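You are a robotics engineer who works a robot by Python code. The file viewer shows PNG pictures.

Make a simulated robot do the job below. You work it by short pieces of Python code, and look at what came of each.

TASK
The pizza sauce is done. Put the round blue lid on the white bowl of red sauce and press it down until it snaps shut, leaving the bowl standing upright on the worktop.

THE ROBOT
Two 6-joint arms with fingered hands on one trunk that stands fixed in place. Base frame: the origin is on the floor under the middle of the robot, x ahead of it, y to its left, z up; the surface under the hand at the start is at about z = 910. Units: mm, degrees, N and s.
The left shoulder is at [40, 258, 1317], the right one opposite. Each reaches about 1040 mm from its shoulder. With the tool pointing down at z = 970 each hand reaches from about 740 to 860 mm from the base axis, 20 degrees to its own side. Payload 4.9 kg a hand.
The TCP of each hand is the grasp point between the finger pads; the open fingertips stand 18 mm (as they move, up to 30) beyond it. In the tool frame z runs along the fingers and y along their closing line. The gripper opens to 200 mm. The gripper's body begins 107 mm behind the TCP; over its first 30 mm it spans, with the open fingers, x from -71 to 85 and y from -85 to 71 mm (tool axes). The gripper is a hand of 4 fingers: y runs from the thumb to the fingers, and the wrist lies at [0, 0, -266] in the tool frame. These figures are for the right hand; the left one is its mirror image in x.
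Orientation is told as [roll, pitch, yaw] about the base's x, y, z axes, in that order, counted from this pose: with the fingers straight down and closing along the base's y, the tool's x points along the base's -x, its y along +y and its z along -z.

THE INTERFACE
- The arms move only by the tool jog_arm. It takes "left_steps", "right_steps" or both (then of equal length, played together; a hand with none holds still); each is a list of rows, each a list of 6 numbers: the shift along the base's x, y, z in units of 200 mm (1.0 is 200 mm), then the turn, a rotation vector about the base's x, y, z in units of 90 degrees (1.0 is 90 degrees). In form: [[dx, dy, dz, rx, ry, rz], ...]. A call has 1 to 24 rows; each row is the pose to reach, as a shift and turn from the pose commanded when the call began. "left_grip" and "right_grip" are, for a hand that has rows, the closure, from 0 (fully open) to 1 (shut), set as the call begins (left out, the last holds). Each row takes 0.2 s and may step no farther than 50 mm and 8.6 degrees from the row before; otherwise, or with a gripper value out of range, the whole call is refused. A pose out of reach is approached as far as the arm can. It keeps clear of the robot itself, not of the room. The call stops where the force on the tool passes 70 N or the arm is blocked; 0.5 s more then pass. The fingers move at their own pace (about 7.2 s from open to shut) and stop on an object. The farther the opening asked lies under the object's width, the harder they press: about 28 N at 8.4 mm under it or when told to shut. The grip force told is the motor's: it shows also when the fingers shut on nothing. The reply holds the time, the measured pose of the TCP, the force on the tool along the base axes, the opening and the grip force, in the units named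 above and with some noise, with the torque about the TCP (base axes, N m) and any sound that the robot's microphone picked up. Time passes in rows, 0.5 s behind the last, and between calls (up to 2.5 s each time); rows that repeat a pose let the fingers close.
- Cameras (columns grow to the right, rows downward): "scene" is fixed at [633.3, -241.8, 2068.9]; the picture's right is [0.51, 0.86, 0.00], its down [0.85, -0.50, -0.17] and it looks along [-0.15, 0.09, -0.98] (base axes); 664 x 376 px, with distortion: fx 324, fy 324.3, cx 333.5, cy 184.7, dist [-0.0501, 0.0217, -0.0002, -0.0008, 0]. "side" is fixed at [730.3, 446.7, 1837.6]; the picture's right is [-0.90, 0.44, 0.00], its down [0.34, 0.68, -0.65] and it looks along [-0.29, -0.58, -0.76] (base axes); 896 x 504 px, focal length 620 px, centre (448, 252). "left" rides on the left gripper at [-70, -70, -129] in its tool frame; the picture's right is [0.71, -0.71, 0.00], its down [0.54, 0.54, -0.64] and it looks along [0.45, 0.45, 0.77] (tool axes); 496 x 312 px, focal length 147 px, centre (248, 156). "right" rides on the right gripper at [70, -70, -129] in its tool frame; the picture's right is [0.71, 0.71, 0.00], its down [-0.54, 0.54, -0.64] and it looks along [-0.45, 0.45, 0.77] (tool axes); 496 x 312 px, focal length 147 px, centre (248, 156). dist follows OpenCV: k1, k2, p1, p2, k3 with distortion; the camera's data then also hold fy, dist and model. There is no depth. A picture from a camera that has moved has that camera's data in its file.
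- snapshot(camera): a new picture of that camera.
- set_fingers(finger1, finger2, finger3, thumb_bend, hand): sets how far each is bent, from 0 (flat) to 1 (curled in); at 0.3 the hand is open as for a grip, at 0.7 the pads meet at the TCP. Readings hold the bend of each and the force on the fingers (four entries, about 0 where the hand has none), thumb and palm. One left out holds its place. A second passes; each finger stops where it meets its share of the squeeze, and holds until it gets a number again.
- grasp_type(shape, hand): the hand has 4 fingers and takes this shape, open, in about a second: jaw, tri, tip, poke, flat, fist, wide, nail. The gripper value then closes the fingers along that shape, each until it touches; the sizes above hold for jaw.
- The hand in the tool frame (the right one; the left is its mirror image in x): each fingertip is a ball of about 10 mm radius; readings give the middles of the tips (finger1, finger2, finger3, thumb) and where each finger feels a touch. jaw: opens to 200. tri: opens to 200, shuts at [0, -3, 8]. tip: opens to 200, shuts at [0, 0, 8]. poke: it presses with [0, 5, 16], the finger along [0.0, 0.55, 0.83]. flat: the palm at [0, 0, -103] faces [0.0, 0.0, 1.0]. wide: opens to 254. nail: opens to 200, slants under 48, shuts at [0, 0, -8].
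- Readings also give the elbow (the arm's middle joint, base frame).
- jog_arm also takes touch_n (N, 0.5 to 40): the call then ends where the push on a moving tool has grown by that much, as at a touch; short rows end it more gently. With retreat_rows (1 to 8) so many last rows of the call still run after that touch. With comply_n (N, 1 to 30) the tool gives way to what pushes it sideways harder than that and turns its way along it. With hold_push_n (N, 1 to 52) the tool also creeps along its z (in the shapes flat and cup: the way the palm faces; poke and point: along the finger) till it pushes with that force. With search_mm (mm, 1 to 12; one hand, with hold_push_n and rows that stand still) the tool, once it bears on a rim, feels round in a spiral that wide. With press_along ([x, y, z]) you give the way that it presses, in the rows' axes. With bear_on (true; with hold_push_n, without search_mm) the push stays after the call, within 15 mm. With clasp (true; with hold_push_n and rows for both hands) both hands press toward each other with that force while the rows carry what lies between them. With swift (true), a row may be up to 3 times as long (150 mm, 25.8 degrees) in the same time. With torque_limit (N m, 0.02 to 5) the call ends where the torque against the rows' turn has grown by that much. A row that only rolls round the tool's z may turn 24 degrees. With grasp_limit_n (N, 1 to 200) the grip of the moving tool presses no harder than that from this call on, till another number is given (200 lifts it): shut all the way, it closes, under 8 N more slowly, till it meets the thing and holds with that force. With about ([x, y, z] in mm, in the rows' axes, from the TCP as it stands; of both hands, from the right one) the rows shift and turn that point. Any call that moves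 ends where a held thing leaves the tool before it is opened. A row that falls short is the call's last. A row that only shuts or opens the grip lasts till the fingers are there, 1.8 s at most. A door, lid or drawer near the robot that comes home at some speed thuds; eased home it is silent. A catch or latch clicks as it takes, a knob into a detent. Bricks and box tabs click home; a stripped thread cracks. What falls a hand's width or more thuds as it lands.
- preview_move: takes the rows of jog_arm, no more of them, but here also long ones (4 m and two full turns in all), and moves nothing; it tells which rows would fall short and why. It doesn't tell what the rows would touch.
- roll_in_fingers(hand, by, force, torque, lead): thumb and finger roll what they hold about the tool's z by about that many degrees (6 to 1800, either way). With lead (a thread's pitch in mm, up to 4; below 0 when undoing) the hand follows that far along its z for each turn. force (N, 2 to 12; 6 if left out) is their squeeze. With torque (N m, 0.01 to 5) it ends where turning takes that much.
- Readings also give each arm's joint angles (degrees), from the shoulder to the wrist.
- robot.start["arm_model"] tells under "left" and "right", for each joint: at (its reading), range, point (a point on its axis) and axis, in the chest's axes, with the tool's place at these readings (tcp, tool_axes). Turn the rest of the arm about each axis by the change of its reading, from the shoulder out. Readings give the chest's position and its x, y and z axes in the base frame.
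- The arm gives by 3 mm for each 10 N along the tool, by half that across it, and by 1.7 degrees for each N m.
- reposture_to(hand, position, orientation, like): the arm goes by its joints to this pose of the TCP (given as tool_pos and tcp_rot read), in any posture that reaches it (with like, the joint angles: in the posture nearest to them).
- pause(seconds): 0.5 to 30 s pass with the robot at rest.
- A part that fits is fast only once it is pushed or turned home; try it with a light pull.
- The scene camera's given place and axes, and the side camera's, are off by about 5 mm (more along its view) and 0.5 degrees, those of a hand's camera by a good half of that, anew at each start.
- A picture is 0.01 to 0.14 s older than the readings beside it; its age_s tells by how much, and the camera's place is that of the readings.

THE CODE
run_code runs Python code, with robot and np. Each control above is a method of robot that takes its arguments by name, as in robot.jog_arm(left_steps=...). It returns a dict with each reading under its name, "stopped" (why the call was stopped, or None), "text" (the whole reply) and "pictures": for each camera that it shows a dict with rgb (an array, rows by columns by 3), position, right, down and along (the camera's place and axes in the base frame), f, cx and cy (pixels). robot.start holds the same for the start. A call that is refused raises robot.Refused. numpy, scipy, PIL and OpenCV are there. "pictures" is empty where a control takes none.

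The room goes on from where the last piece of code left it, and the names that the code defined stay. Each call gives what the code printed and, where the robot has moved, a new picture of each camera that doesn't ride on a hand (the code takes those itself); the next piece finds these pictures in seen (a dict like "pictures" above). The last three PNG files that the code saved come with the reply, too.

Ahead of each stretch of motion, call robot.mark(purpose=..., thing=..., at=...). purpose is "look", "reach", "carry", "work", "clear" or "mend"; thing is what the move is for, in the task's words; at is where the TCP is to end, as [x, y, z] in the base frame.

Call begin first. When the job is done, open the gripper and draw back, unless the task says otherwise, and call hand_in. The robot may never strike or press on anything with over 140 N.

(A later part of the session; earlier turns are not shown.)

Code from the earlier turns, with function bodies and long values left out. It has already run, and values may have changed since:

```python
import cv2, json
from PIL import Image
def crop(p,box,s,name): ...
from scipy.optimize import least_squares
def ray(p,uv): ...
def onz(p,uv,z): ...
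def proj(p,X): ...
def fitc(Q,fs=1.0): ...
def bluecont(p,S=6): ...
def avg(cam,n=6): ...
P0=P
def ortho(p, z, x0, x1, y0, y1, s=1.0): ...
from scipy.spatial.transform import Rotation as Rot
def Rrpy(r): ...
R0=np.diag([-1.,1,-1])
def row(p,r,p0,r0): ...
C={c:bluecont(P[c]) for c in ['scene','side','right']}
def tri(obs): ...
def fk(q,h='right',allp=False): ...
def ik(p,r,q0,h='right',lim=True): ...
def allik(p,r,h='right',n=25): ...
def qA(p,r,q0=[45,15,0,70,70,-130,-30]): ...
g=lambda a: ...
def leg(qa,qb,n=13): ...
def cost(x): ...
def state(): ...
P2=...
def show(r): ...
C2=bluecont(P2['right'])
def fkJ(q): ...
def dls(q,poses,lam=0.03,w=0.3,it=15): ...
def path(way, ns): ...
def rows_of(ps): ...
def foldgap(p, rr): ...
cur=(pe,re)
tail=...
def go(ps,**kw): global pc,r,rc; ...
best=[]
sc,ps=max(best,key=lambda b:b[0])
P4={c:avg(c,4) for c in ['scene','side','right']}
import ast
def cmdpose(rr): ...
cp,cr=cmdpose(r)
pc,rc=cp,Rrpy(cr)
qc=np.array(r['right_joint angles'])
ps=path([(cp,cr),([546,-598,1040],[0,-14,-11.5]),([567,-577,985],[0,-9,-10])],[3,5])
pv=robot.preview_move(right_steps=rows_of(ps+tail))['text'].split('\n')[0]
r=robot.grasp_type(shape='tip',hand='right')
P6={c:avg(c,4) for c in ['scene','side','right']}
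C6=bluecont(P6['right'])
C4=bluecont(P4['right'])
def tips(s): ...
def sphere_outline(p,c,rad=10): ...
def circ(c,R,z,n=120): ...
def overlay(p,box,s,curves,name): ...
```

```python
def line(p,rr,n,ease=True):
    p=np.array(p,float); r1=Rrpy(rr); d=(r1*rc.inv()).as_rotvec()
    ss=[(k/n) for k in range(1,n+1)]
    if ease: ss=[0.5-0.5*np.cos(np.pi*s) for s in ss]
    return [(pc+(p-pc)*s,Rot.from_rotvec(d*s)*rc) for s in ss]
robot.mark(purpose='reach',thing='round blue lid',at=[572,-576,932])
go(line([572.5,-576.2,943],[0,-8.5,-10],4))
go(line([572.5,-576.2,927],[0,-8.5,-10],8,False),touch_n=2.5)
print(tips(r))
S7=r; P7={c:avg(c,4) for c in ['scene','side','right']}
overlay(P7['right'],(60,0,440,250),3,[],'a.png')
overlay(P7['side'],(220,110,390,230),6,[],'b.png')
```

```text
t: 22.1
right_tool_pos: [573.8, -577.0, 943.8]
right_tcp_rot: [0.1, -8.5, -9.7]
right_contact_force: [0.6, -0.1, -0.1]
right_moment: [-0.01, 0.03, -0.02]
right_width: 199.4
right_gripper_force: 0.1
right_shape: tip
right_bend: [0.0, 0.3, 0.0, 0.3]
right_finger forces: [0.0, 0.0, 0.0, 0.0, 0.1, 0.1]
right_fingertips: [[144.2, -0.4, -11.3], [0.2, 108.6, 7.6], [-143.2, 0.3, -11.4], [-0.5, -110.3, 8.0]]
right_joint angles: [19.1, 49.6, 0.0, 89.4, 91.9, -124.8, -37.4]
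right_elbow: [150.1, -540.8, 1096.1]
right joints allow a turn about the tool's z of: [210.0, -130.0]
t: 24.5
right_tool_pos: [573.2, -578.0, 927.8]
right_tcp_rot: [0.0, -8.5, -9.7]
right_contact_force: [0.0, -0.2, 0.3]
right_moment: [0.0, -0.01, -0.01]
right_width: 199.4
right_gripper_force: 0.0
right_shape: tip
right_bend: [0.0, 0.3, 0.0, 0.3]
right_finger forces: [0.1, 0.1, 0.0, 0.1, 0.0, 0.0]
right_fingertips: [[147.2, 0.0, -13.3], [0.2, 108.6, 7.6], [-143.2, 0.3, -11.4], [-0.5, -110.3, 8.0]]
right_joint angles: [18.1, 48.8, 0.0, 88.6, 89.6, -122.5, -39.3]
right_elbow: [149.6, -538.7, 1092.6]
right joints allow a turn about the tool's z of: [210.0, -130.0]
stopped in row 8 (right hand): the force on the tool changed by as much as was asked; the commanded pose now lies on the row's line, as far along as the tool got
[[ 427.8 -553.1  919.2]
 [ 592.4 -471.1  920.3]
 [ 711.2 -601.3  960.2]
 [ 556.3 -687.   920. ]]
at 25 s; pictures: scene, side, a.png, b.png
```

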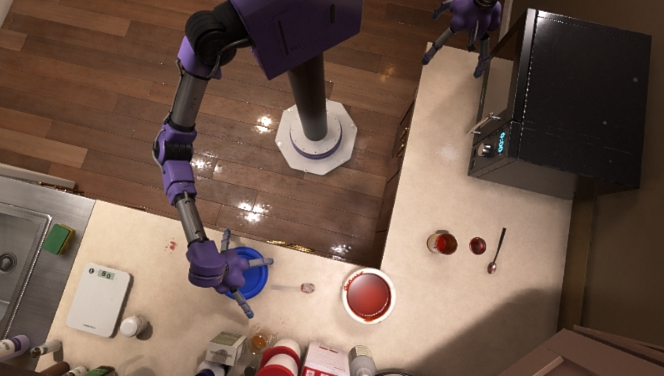

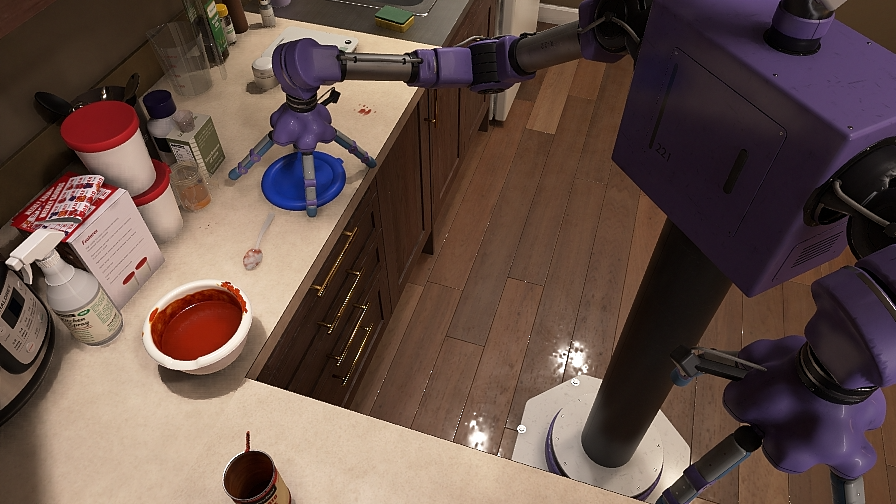

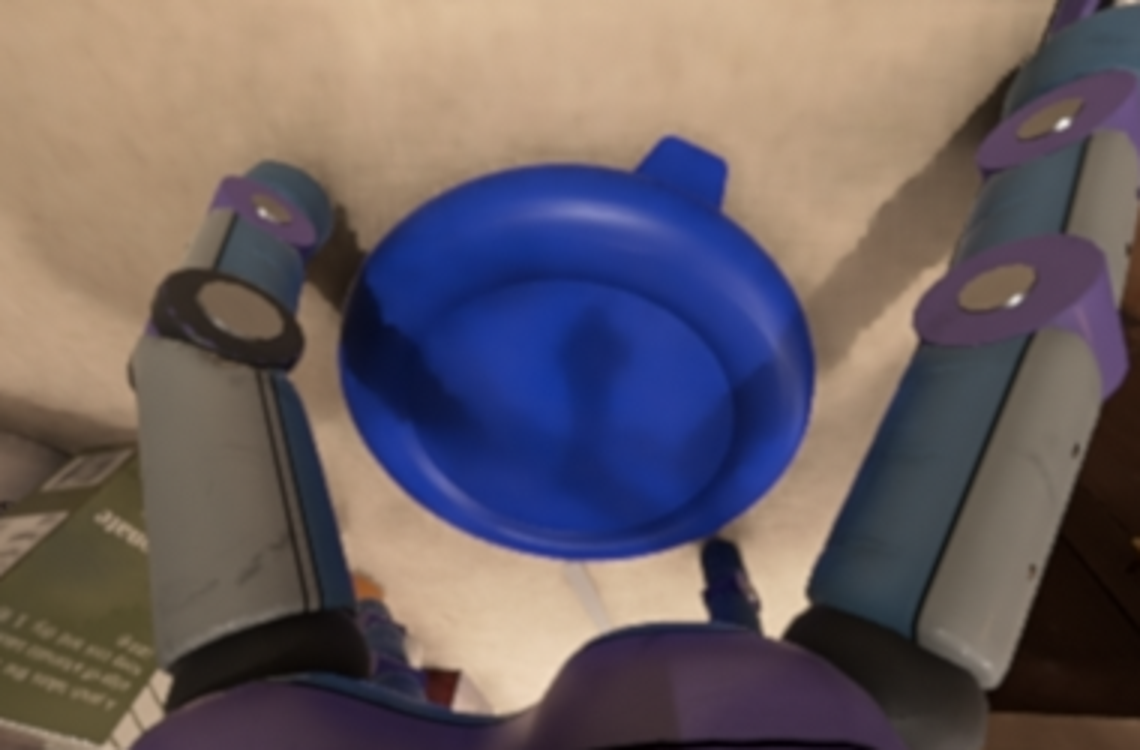

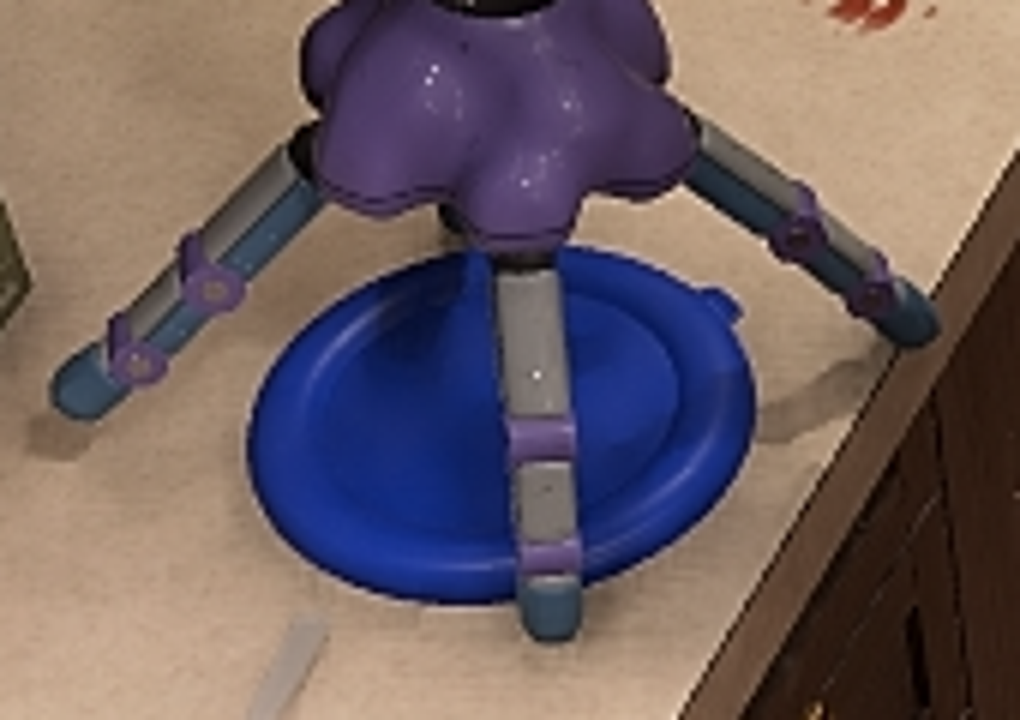

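```python
cp,cr=cmdpose(r); print(cp,cr)
pc=np.array([572.5,-576.2,cp[2]])
robot.mark(purpose='reach',thing='round blue lid',at=[572,-576,932])
ps=line([571.5,-574.7,931.8],[0,-8.5,-10],4,False)
go(ps+[ps[-1]]*3,right_grip=1.0,grasp_limit_n=12)
print(tips(r))
S8=r; P8={c:avg(c,4) for c in ['scene','side','right']}
overlay(P8['right'],(60,0,440,250),3,[],'a.png')
overlay(P8['side'],(220,110,390,230),6,[],'b.png')
```

```text
[ 572.5 -576.4  928.1] [ -0.   -8.1 -10.1]
t: 26.4
right_tool_pos: [571.7, -575.7, 931.6]
right_tcp_rot: [0.1, -8.6, -9.7]
right_contact_force: [-0.3, -0.4, 1.6]
right_mean force: [-0.2, 0.19, 1.18]
right_moment: [-0.02, -0.02, 0.01]
right_width: 173.1
right_gripper_force: 4.9
right_shape: tip
right_bend: [0.0, 0.36, 0.13, 0.35]
right_finger forces: [0.1, 3.4, 0.0, 0.1, 3.5, 0.0]
right_fingertips: [[140.5, 0.4, -6.8], [0.5, 94.6, 10.0], [-135.0, -0.2, -5.5], [0.2, -98.2, 8.7]]
right_touch: [-, [0.9, 89.8, 13.6], -, [1.6, -91.4, 13.6]]
right_joint angles: [18.3, 49.1, 0.0, 89.2, 90.4, -123.3, -38.4]
right_elbow: [148.9, -539.9, 1094.2]
right joints allow a turn about the tool's z of: [210.0, -130.0]
[[ 433.8 -551.7  917.3]
 [ 588.6 -482.6  921.8]
 [ 702.4 -598.3  957.2]
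 [ 556.3 -672.7  922.8]]
at 26 s; pictures: scene, side, a.png, b.png
```

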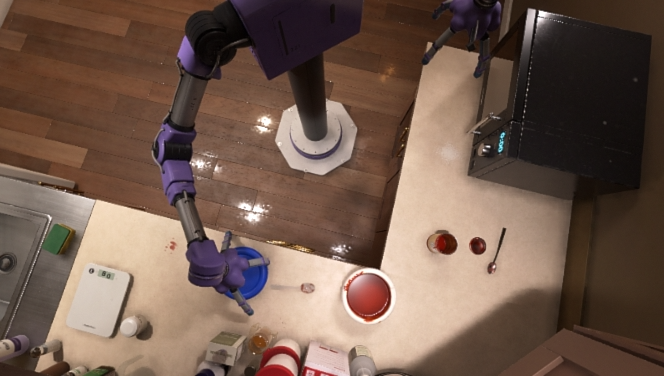

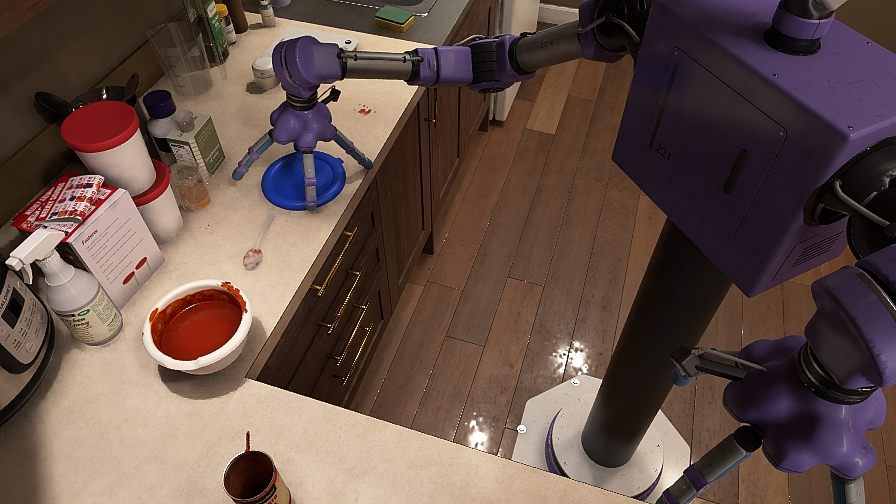

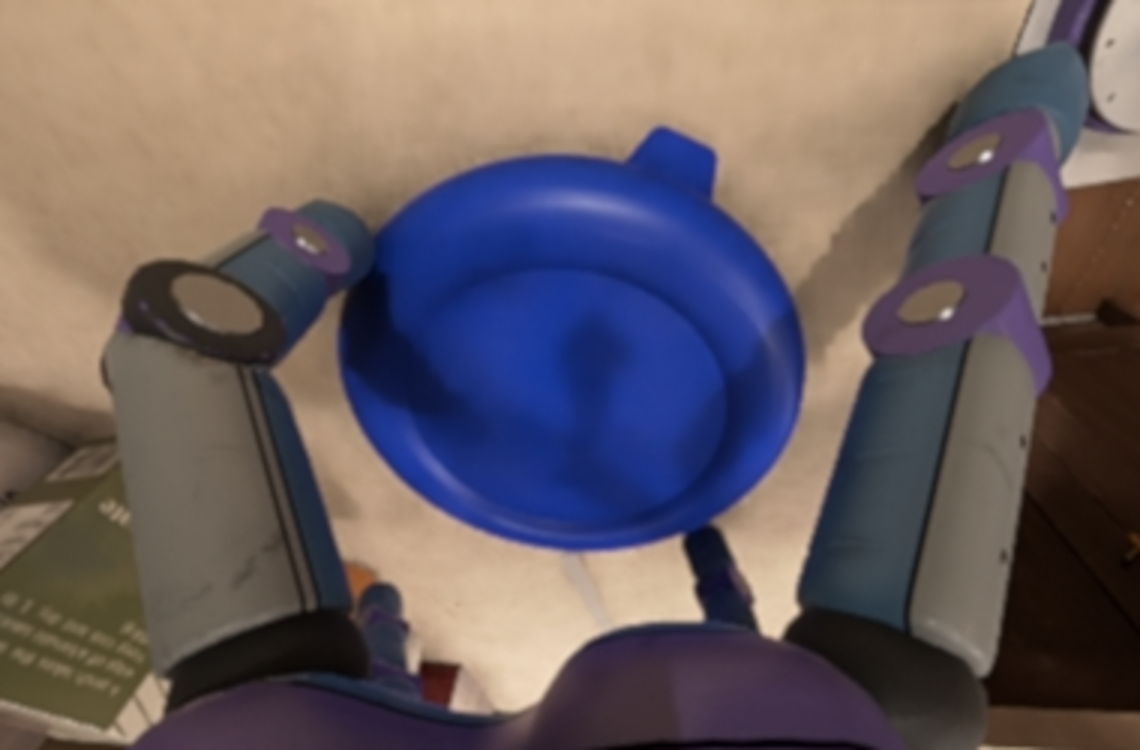

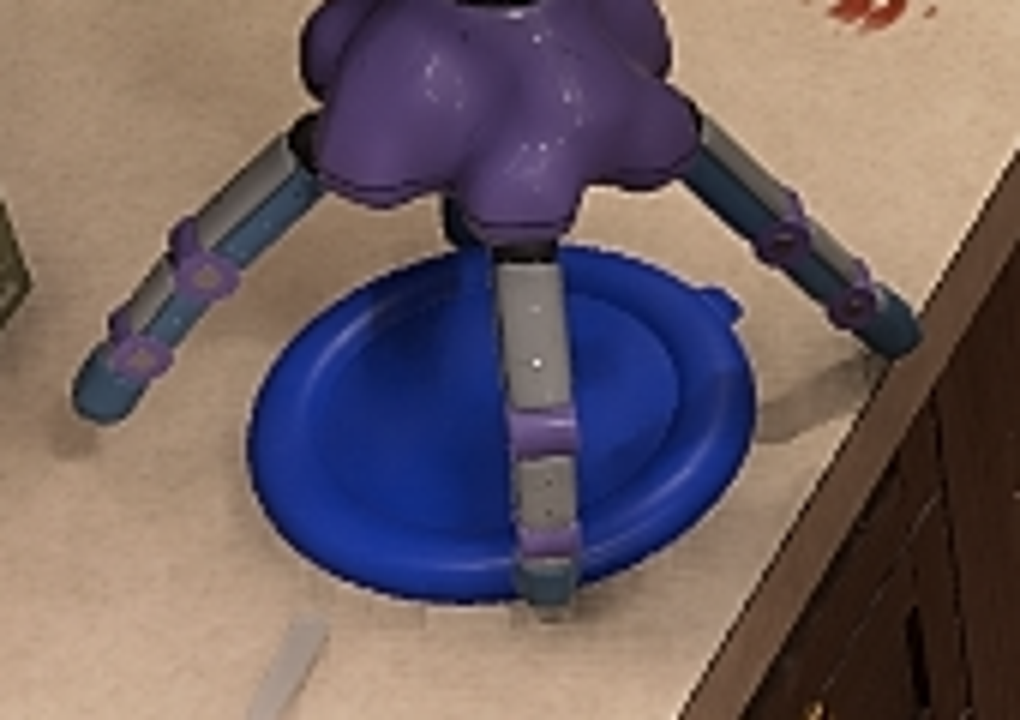

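```python
robot.mark(purpose='reach',thing='round blue lid',at=[572,-575,928])
go(line([571.5,-574.7,927.3],[0,-8.5,-10],3,False))
print(tips(r))
S8=r; P8={c:avg(c,4) for c in ['scene','side','right']}
overlay(P8['right'],(60,0,440,250),3,[],'a.png')
overlay(P8['side'],(220,110,390,230),6,[],'b.png')
```

```text
t: 27.3
right_tool_pos: [570.8, -574.6, 932.9]
right_tcp_rot: [0.0, -7.8, -9.8]
right_contact_force: [1.1, 0.7, 10.8]
right_moment: [0.0, 0.31, 0.18]
right_width: 171.2
right_gripper_force: 4.8
right_shape: tip
right_bend: [0.11, 0.36, 0.14, 0.36]
right_finger forces: [2.3, 5.3, 0.0, 0.1, 5.3, 0.0]
right_fingertips: [[136.0, 0.4, -4.0], [-0.2, 94.5, 8.0], [-133.7, 0.6, -4.4], [0.2, -98.2, 8.7]]
right_touch: [[136.8, 0.2, 3.6], [-0.2, 89.1, 13.8], -, [1.0, -90.5, 13.7]]
right_joint angles: [18.8, 48.5, 0.0, 88.7, 90.6, -124.6, -37.8]
right_elbow: [149.8, -537.5, 1092.8]
right joints allow a turn about the tool's z of: [210.0, -130.0]
[[ 437.6 -551.2  918.4]
 [ 588.1 -481.7  925. ]
 [ 700.8 -596.5  955.4]
 [ 555.1 -671.5  924.3]]
at 27 s; pictures: scene, side, a.png, b.png
```

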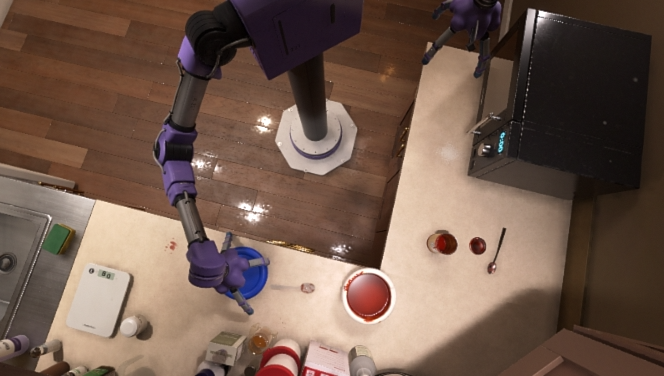

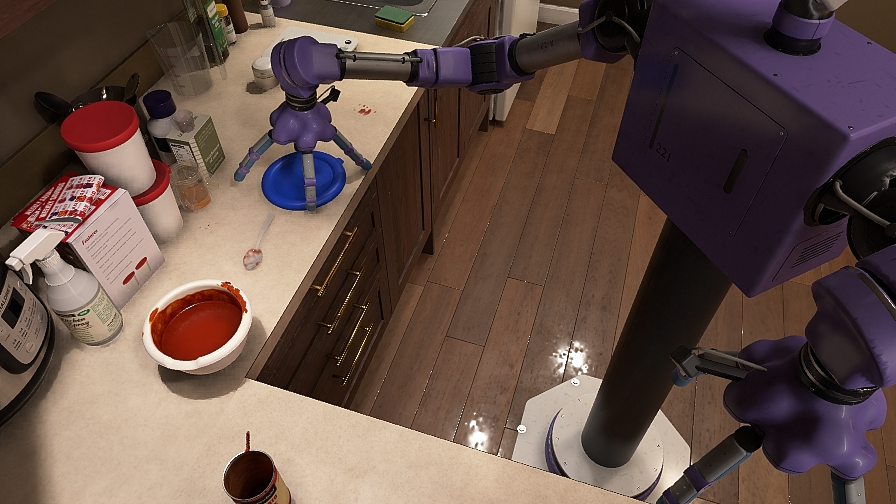

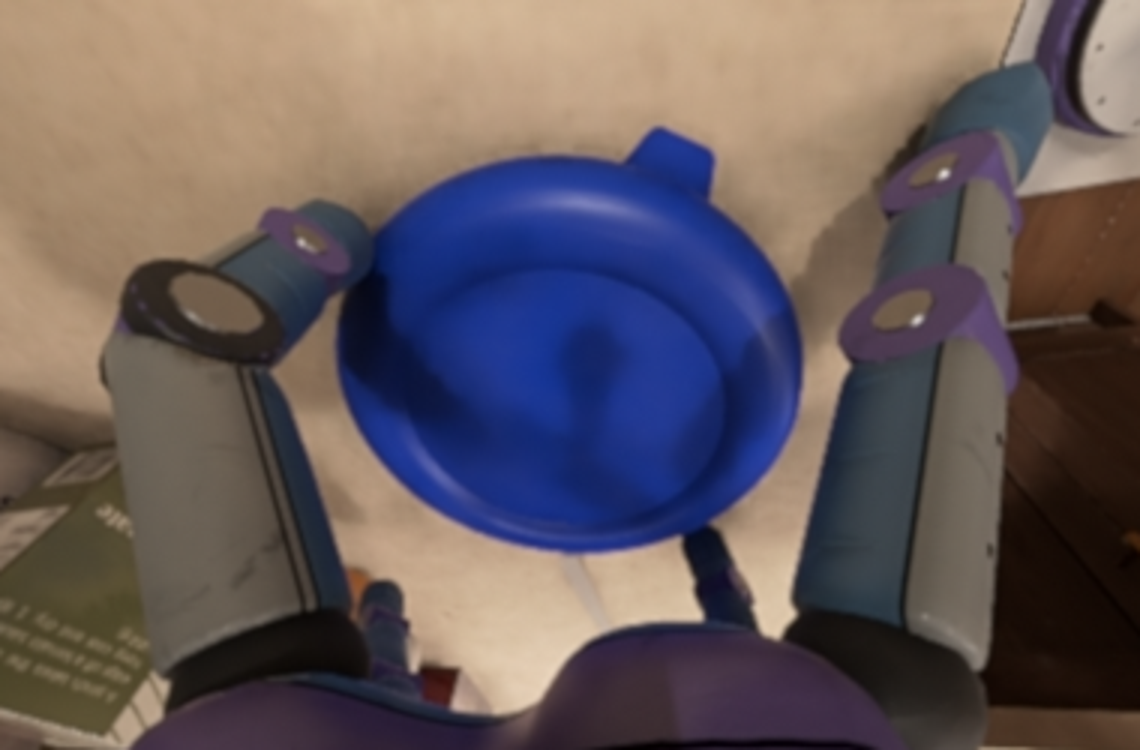

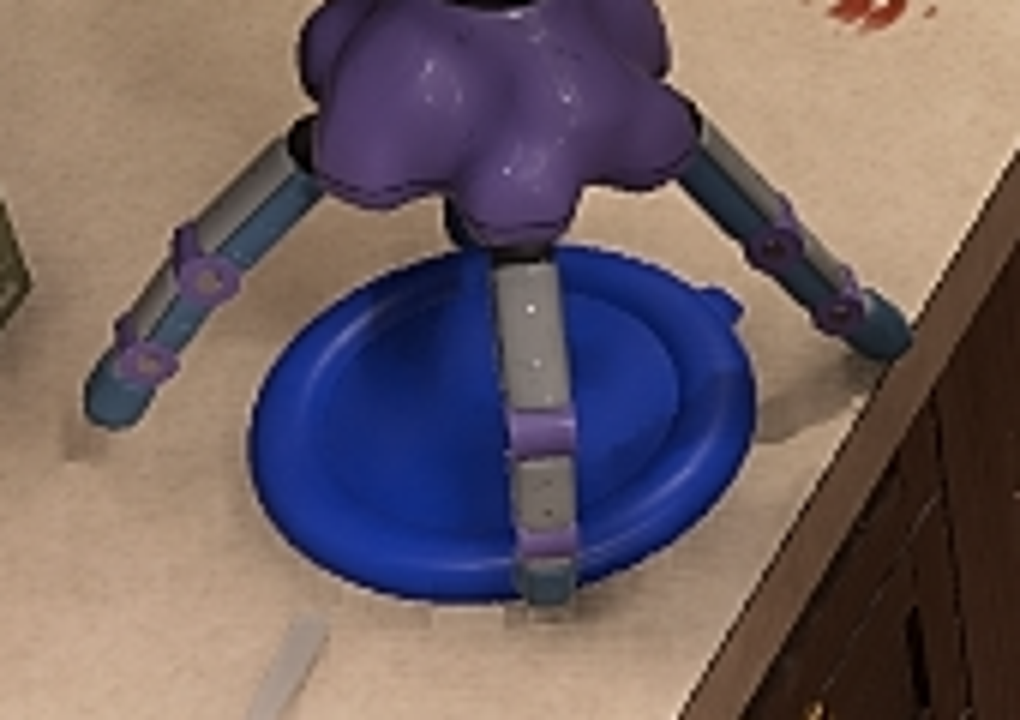

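```python
robot.mark(purpose='mend',thing='round blue lid',at=[572,-575,926])
ps=line([572.3,-575,926.3],[0,-6.5,-10],4)
go(ps,right_grip=0.04); print(tips(r))
```

```text
t: 29.6
right_tool_pos: [572.5, -574.5, 928.5]
right_tcp_rot: [-0.1, -6.4, -9.8]
right_contact_force: [0.3, -1.0, 1.0]
right_moment: [0.11, -0.04, 0.02]
right_width: 193.3
right_gripper_force: 0.1
right_shape: tip
right_bend: [0.0, 0.31, 0.0, 0.32]
right_finger forces: [0.0, 1.1, 0.0, 0.0, 0.3, 0.0]
right_fingertips: [[145.6, -0.3, -13.4], [0.4, 107.2, 7.9], [-145.7, -0.5, -12.7], [0.6, -106.1, 7.6]]
right_touch: [-, [4.1, 112.2, 17.0], -, -]
right_joint angles: [20.4, 46.9, 0.0, 86.8, 90.5, -127.4, -37.5]
right_elbow: [161.0, -527.9, 1089.4]
right joints allow a turn about the tool's z of: [210.0, -130.0]
[[ 428.4 -549.9  925.6]
 [ 591.2 -469.   920.4]
 [ 713.7 -599.4  957.4]
 [ 554.7 -679.1  921.1]]
at 30 s; pictures: scene, side
```

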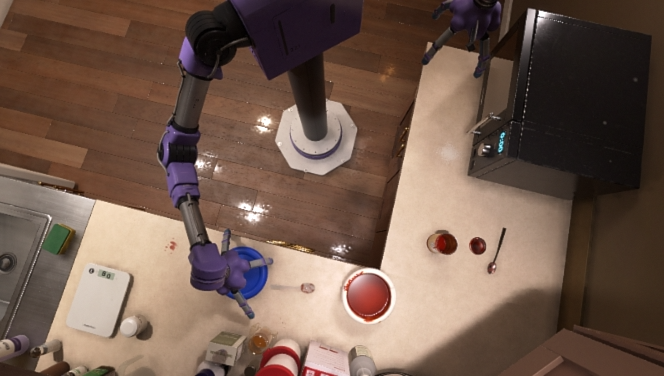

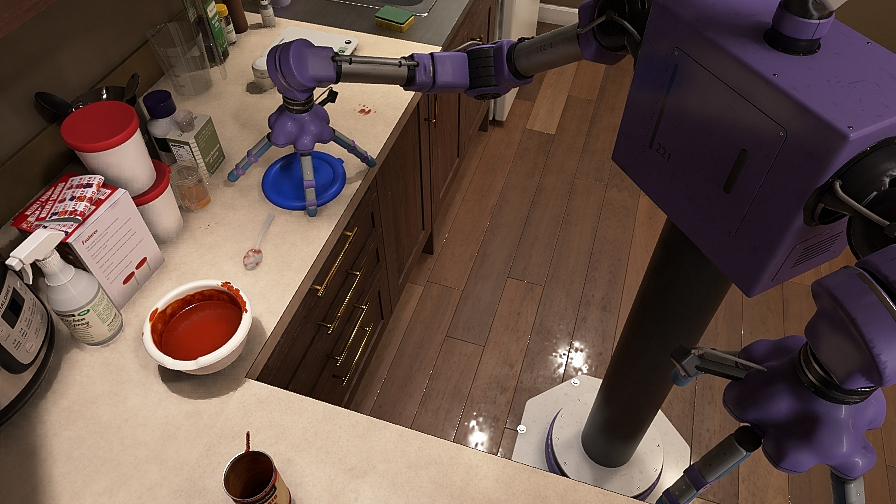

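```python
robot.mark(purpose='reach',thing='round blue lid',at=[572,-575,928])
go([(pc,rc)]*2,right_grip=1.0,grasp_limit_n=12); print(tips(r))
S9=r; P9={c:avg(c,4) for c in ['scene','side','right']}
overlay(P9['right'],(60,0,440,250),3,[],'a.png')
overlay(P9['side'],(220,110,390,230),6,[],'b.png')
```

```text
t: 31.6
right_tool_pos: [571.3, -575.7, 927.6]
right_tcp_rot: [0.2, -5.9, -9.9]
right_contact_force: [-1.5, 1.2, 5.1]
right_mean force: [-0.26, 0.49, 3.2]
right_moment: [0.19, 0.38, -0.04]
right_width: 171.9
right_gripper_force: 11.8
right_shape: tip
right_bend: [0.14, 0.36, 0.19, 0.35]
right_finger forces: [3.0, 12.0, 0.0, 0.0, 10.7, 0.0]
right_fingertips: [[132.8, -0.4, -3.6], [0.3, 96.3, 8.3], [-126.9, 0.2, 1.1], [0.4, -98.1, 7.5]]
right_touch: [[133.6, 0.5, 3.9], [0.9, 90.0, 10.3], -, [0.8, -91.2, 8.6]]
right_joint angles: [20.8, 46.7, 0.0, 86.4, 91.1, -128.3, -37.1]
right_elbow: [158.6, -529.8, 1087.8]
right joints allow a turn about the tool's z of: [210.0, -130.0]
[[ 440.7 -553.3  917.5]
 [ 588.4 -480.9  919.6]
 [ 695.8 -597.2  939.6]
 [ 554.8 -672.4  919.8]]
at 32 s; pictures: scene, side, a.png, b.png
```

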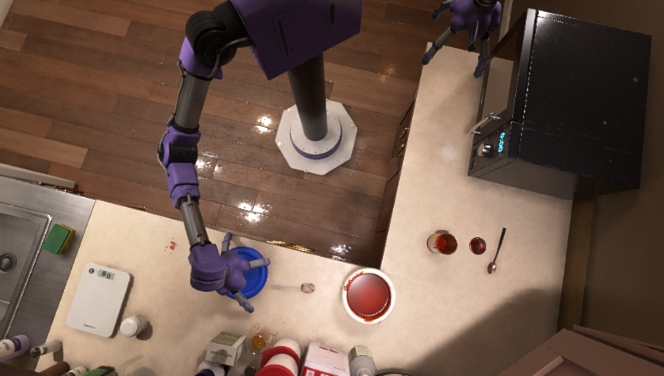

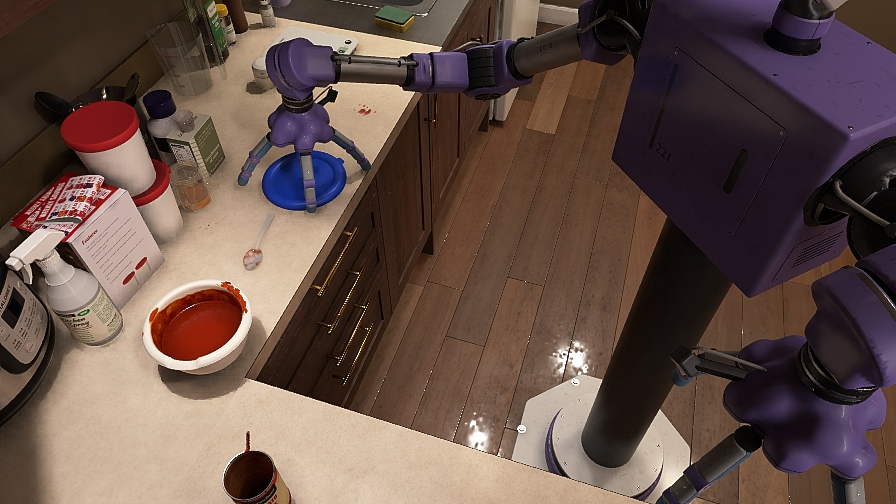

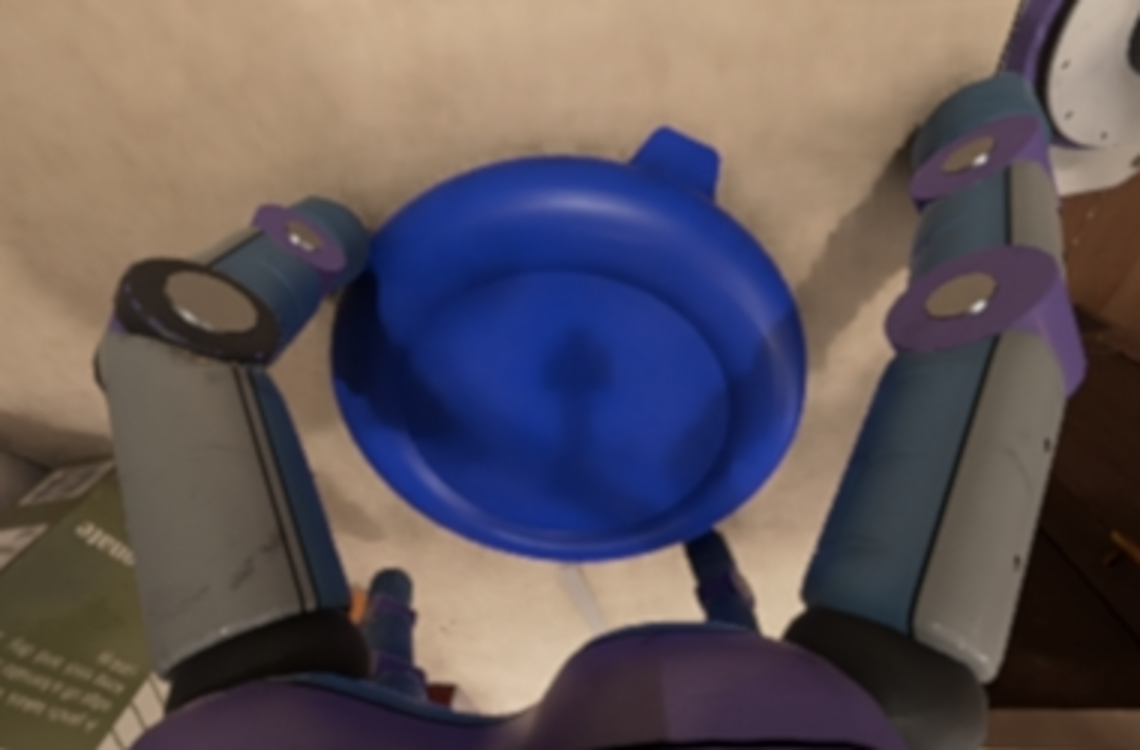

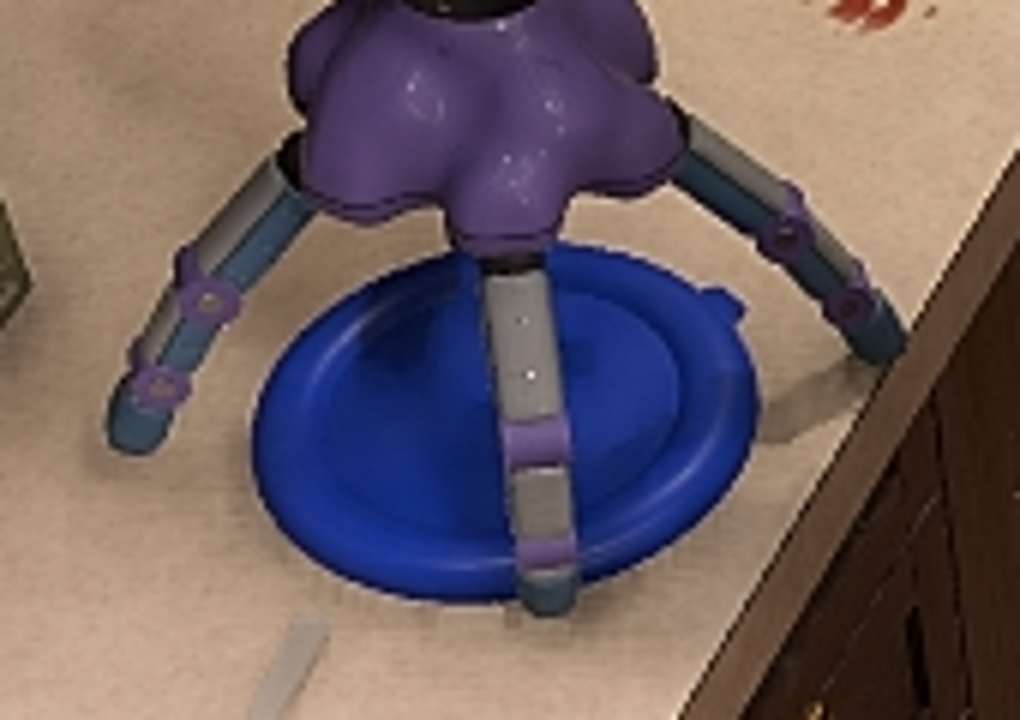

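```python
robot.mark(purpose='carry',thing='round blue lid',at=[840,-232,1015])
ps=path([(pc,[0,-6.5,-10]),([572.3,-575,938],[0,-6.5,-10]),([582,-565,962],[0,-6.7,-10]),([590,-557,972],[0,-7,-10])],[3,3,2])
go(ps); print(tips(r))
S10=r; P10={c:avg(c,4) for c in ['scene','side','right']}
overlay(P10['right'],(60,0,440,250),3,[],'a.png')
overlay(P10['side'],(210,100,380,220),6,[],'b.png')
```

```text
t: 33.2
right_tool_pos: [581.8, -566.0, 962.3]
right_tcp_rot: [0.0, -6.4, -9.7]
right_contact_force: [0.9, -0.2, 0.0]
right_moment: [0.01, 0.0, -0.01]
right_width: 138.5
right_gripper_force: 0.0
right_shape: tip
right_bend: [0.0, 0.48, 0.0, 0.37]
right_finger forces: [0.0, 0.0, 0.0, 0.1, 0.1, 0.0]
right_fingertips: [[143.2, 0.4, -9.8], [-0.4, 64.4, 8.6], [-142.3, 0.1, -11.5], [-0.7, -91.1, 8.7]]
right_joint angles: [24.6, 45.7, 0.0, 87.5, 94.7, -135.5, -31.7]
right_elbow: [174.8, -523.6, 1090.9]
right joints allow a turn about the tool's z of: [200.0, -140.0]
stopped in row 7 (right hand): the held thing left the tool; the commanded pose is now the measured one
[[ 440.5 -541.4  956.1]
 [ 594.  -502.7  953.8]
 [ 719.9 -589.5  989.6]
 [ 568.1 -656.1  953.7]]
at 37 s; pictures: scene, side, a.png, b.png
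```

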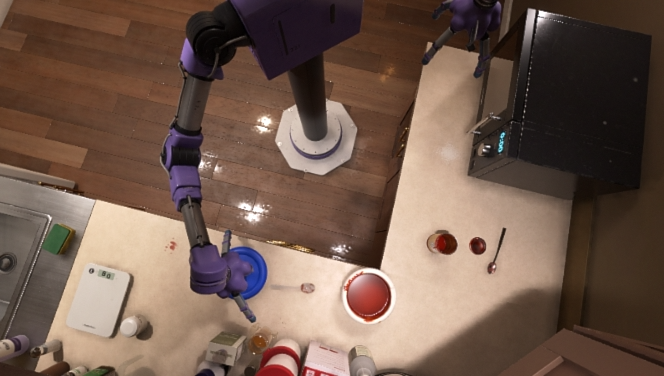

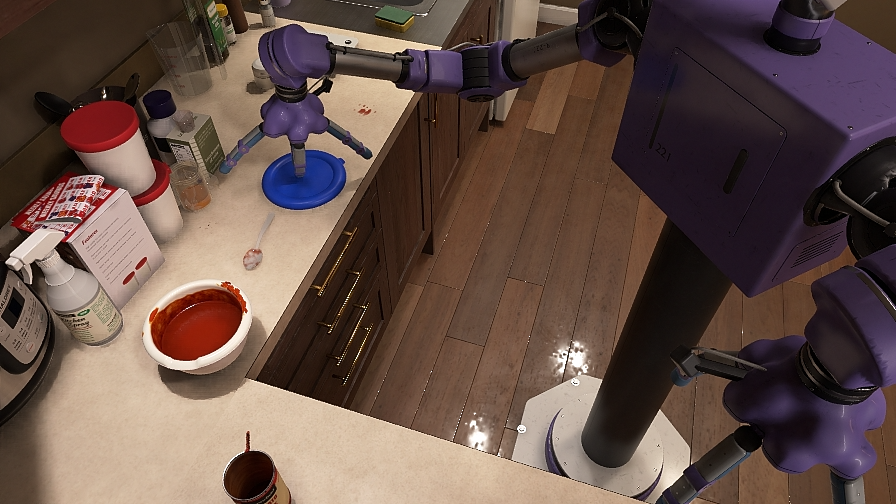

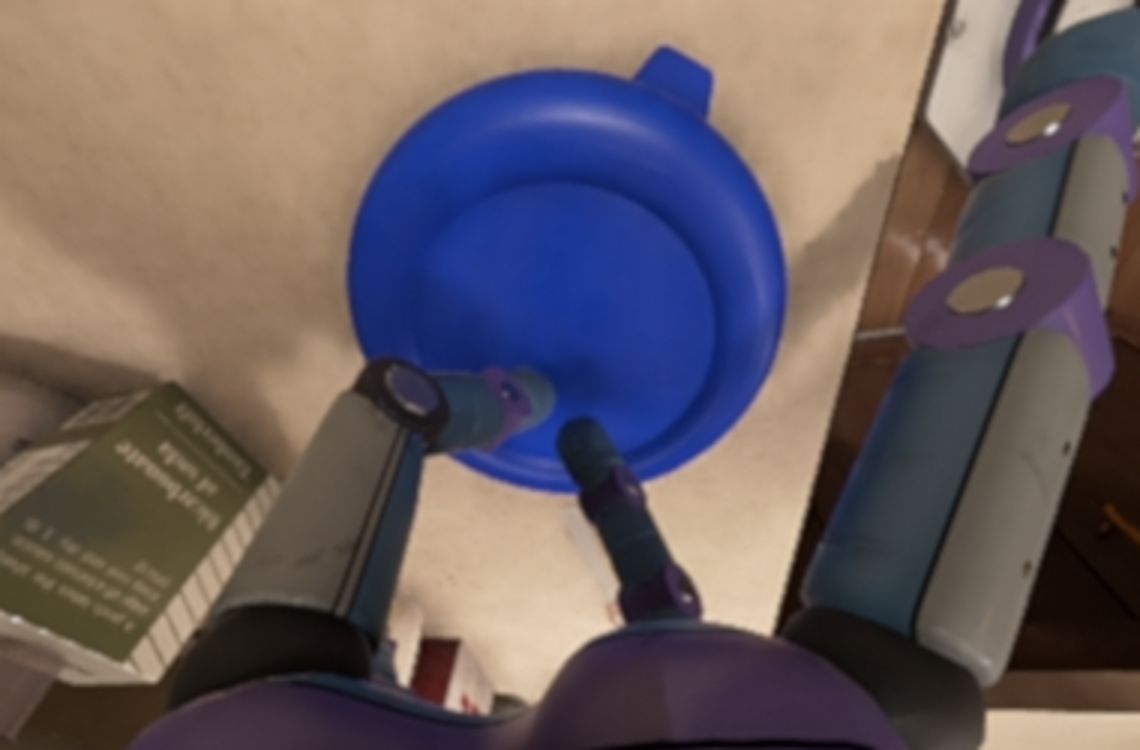

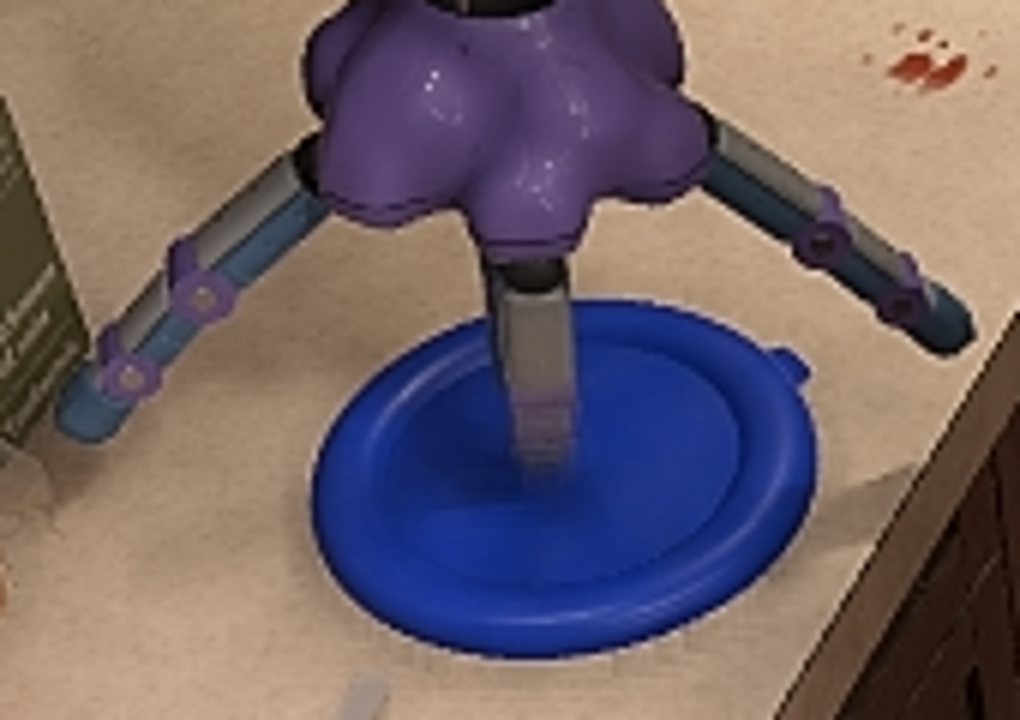

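```python
robot.mark(purpose='mend',thing='round blue lid',at=[572,-578,928])
r=robot.grasp_type(shape='tip',hand='right'); show(r)
S11=r; P11={c:avg(c,3) for c in ['side','right']}
C11=bluecont(P11['right']); C7=bluecont(P7['right'])
# bundle: hand camera offset + lid as a half torus, over the views taken so far
def toolR(s): return Rrpy(s['right_tcp_rot']).as_matrix()@R0
def fixcam(p,d):
    B=np.c_[p['right'],p['down'],p['along']]; q=dict(p); q['position']=p['position']+B@d[:3]
    B=B@Rot.from_rotvec(np.radians(d[3:6])).as_matrix(); q['right'],q['down'],q['along']=B.T; return q
def sil(p,uv,c,Rm,zc,rm):
    d=ray(p,uv); d/=np.linalg.norm(d,axis=1)[:,None]; X=circ(c,Rm,zc,361)-p['position']
    D=np.sqrt(np.maximum((X*X).sum(1)[None]-(d@X.T)**2,0)); return D.min(1)-rm
def bluecont2(p,th=10,S=6):
    rgb=p['rgb'].astype(np.float32); b=cv2.resize(rgb[...,2]-rgb[...,0],None,fx=S,fy=S,interpolation=cv2.INTER_CUBIC)
    return bluecont(p)
views=[(P0['right'],C['right']),(P2['right'],C2),(P4['right'],C4),(P6['right'],C6),(P7['right'],C7)]
def res_(x):
    out=[]
    for k,(p,c) in enumerate(views):
        out.append(sil(fixcam(p,x[:6]),c[::len(c)//70],x[6:8]+x[11+2*k:13+2*k],x[8]-x[10],x[9],x[10])/0.4)
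    out.append(sil(P0['side'],C['side'][::20],x[6:8]+x[21:23],x[8]-x[10],x[9],x[10]+x[23])/0.5)
    return np.r_[np.concatenate(out),x[:3]/1.5,x[3:6]/0.15,x[11:21]/0.4,x[21:23]/0.7,x[23]/0.4]
x0=np.r_[np.zeros(6),574,-576,88,913,8,np.zeros(13)]
s=least_squares(res_,x0,loss='cauchy',diff_step=None); print('cam',s.x[:6].round(2),'centre',s.x[6:8],'R',s.x[8],'z of widest',s.x[9],'rounding',s.x[10],s.x[11:])
DH=s.x[:6]; LID=s.x[8:11]
def lidfit(p,c,c0):
    return least_squares(lambda a:sil(p,c[::len(c)//90],a,LID[0]-LID[2],LID[1],LID[2]),c0,loss='cauchy',f_scale=0.5).x
print('now',lidfit(fixcam(P11['right'],DH),C11,[573,-578]))
pp=fixcam(P9['right'],DH)
overlay(pp,(120,40,230,150),9,[sphere_outline(pp,t) for t in tips(S9)],'a.png')
overlay(pp,(260,150,330,220),12,[sphere_outline(pp,t) for t in tips(S9)],'b.png')
overlay(P9['side'],(290,180,335,225),18,[sphere_outline(P9['side'],t) for t in tips(S9)],'c.png')
```

```text
t: 38.0
right_tool_pos: [582.0, -566.1, 962.2]
right_tcp_rot: [0.0, -6.4, -9.7]
right_contact_force: [0.5, 0.8, -0.5]
right_moment: [-0.01, 0.01, 0.03]
right_width: 141.9
right_gripper_force: 0.0
right_shape: tip
right_bend: [0.0, 0.43, 0.0, 0.43]
right_finger forces: [0.0, 0.0, 0.0, 0.0, 0.0, 0.0]
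right_fingertips: [[145.5, 0.2, -12.9], [-0.1, 77.5, 10.4], [-144.9, 0.4, -12.1], [0.1, -80.8, 9.9]]
right_joint angles: [24.6, 45.7, 0.0, 87.5, 94.7, -135.5, -31.7]
right_elbow: [174.8, -523.6, 1090.9]
cam [-0.2  0.5 -3.3  0.4  0.  -0.1] centre [ 572.8 -577.7] R 87.92749556294727 z of widest 914.6542725828157 rounding 6.468116001150505 [-3.8  0.  -0.9  0.   0.2 -1.6 -0.2 -1.3  0.1  0.5  0.3 -0.1  1.9]
now [ 570.6 -580. ]
at 38 s; pictures: scene, side, a.png, b.png, c.png
```

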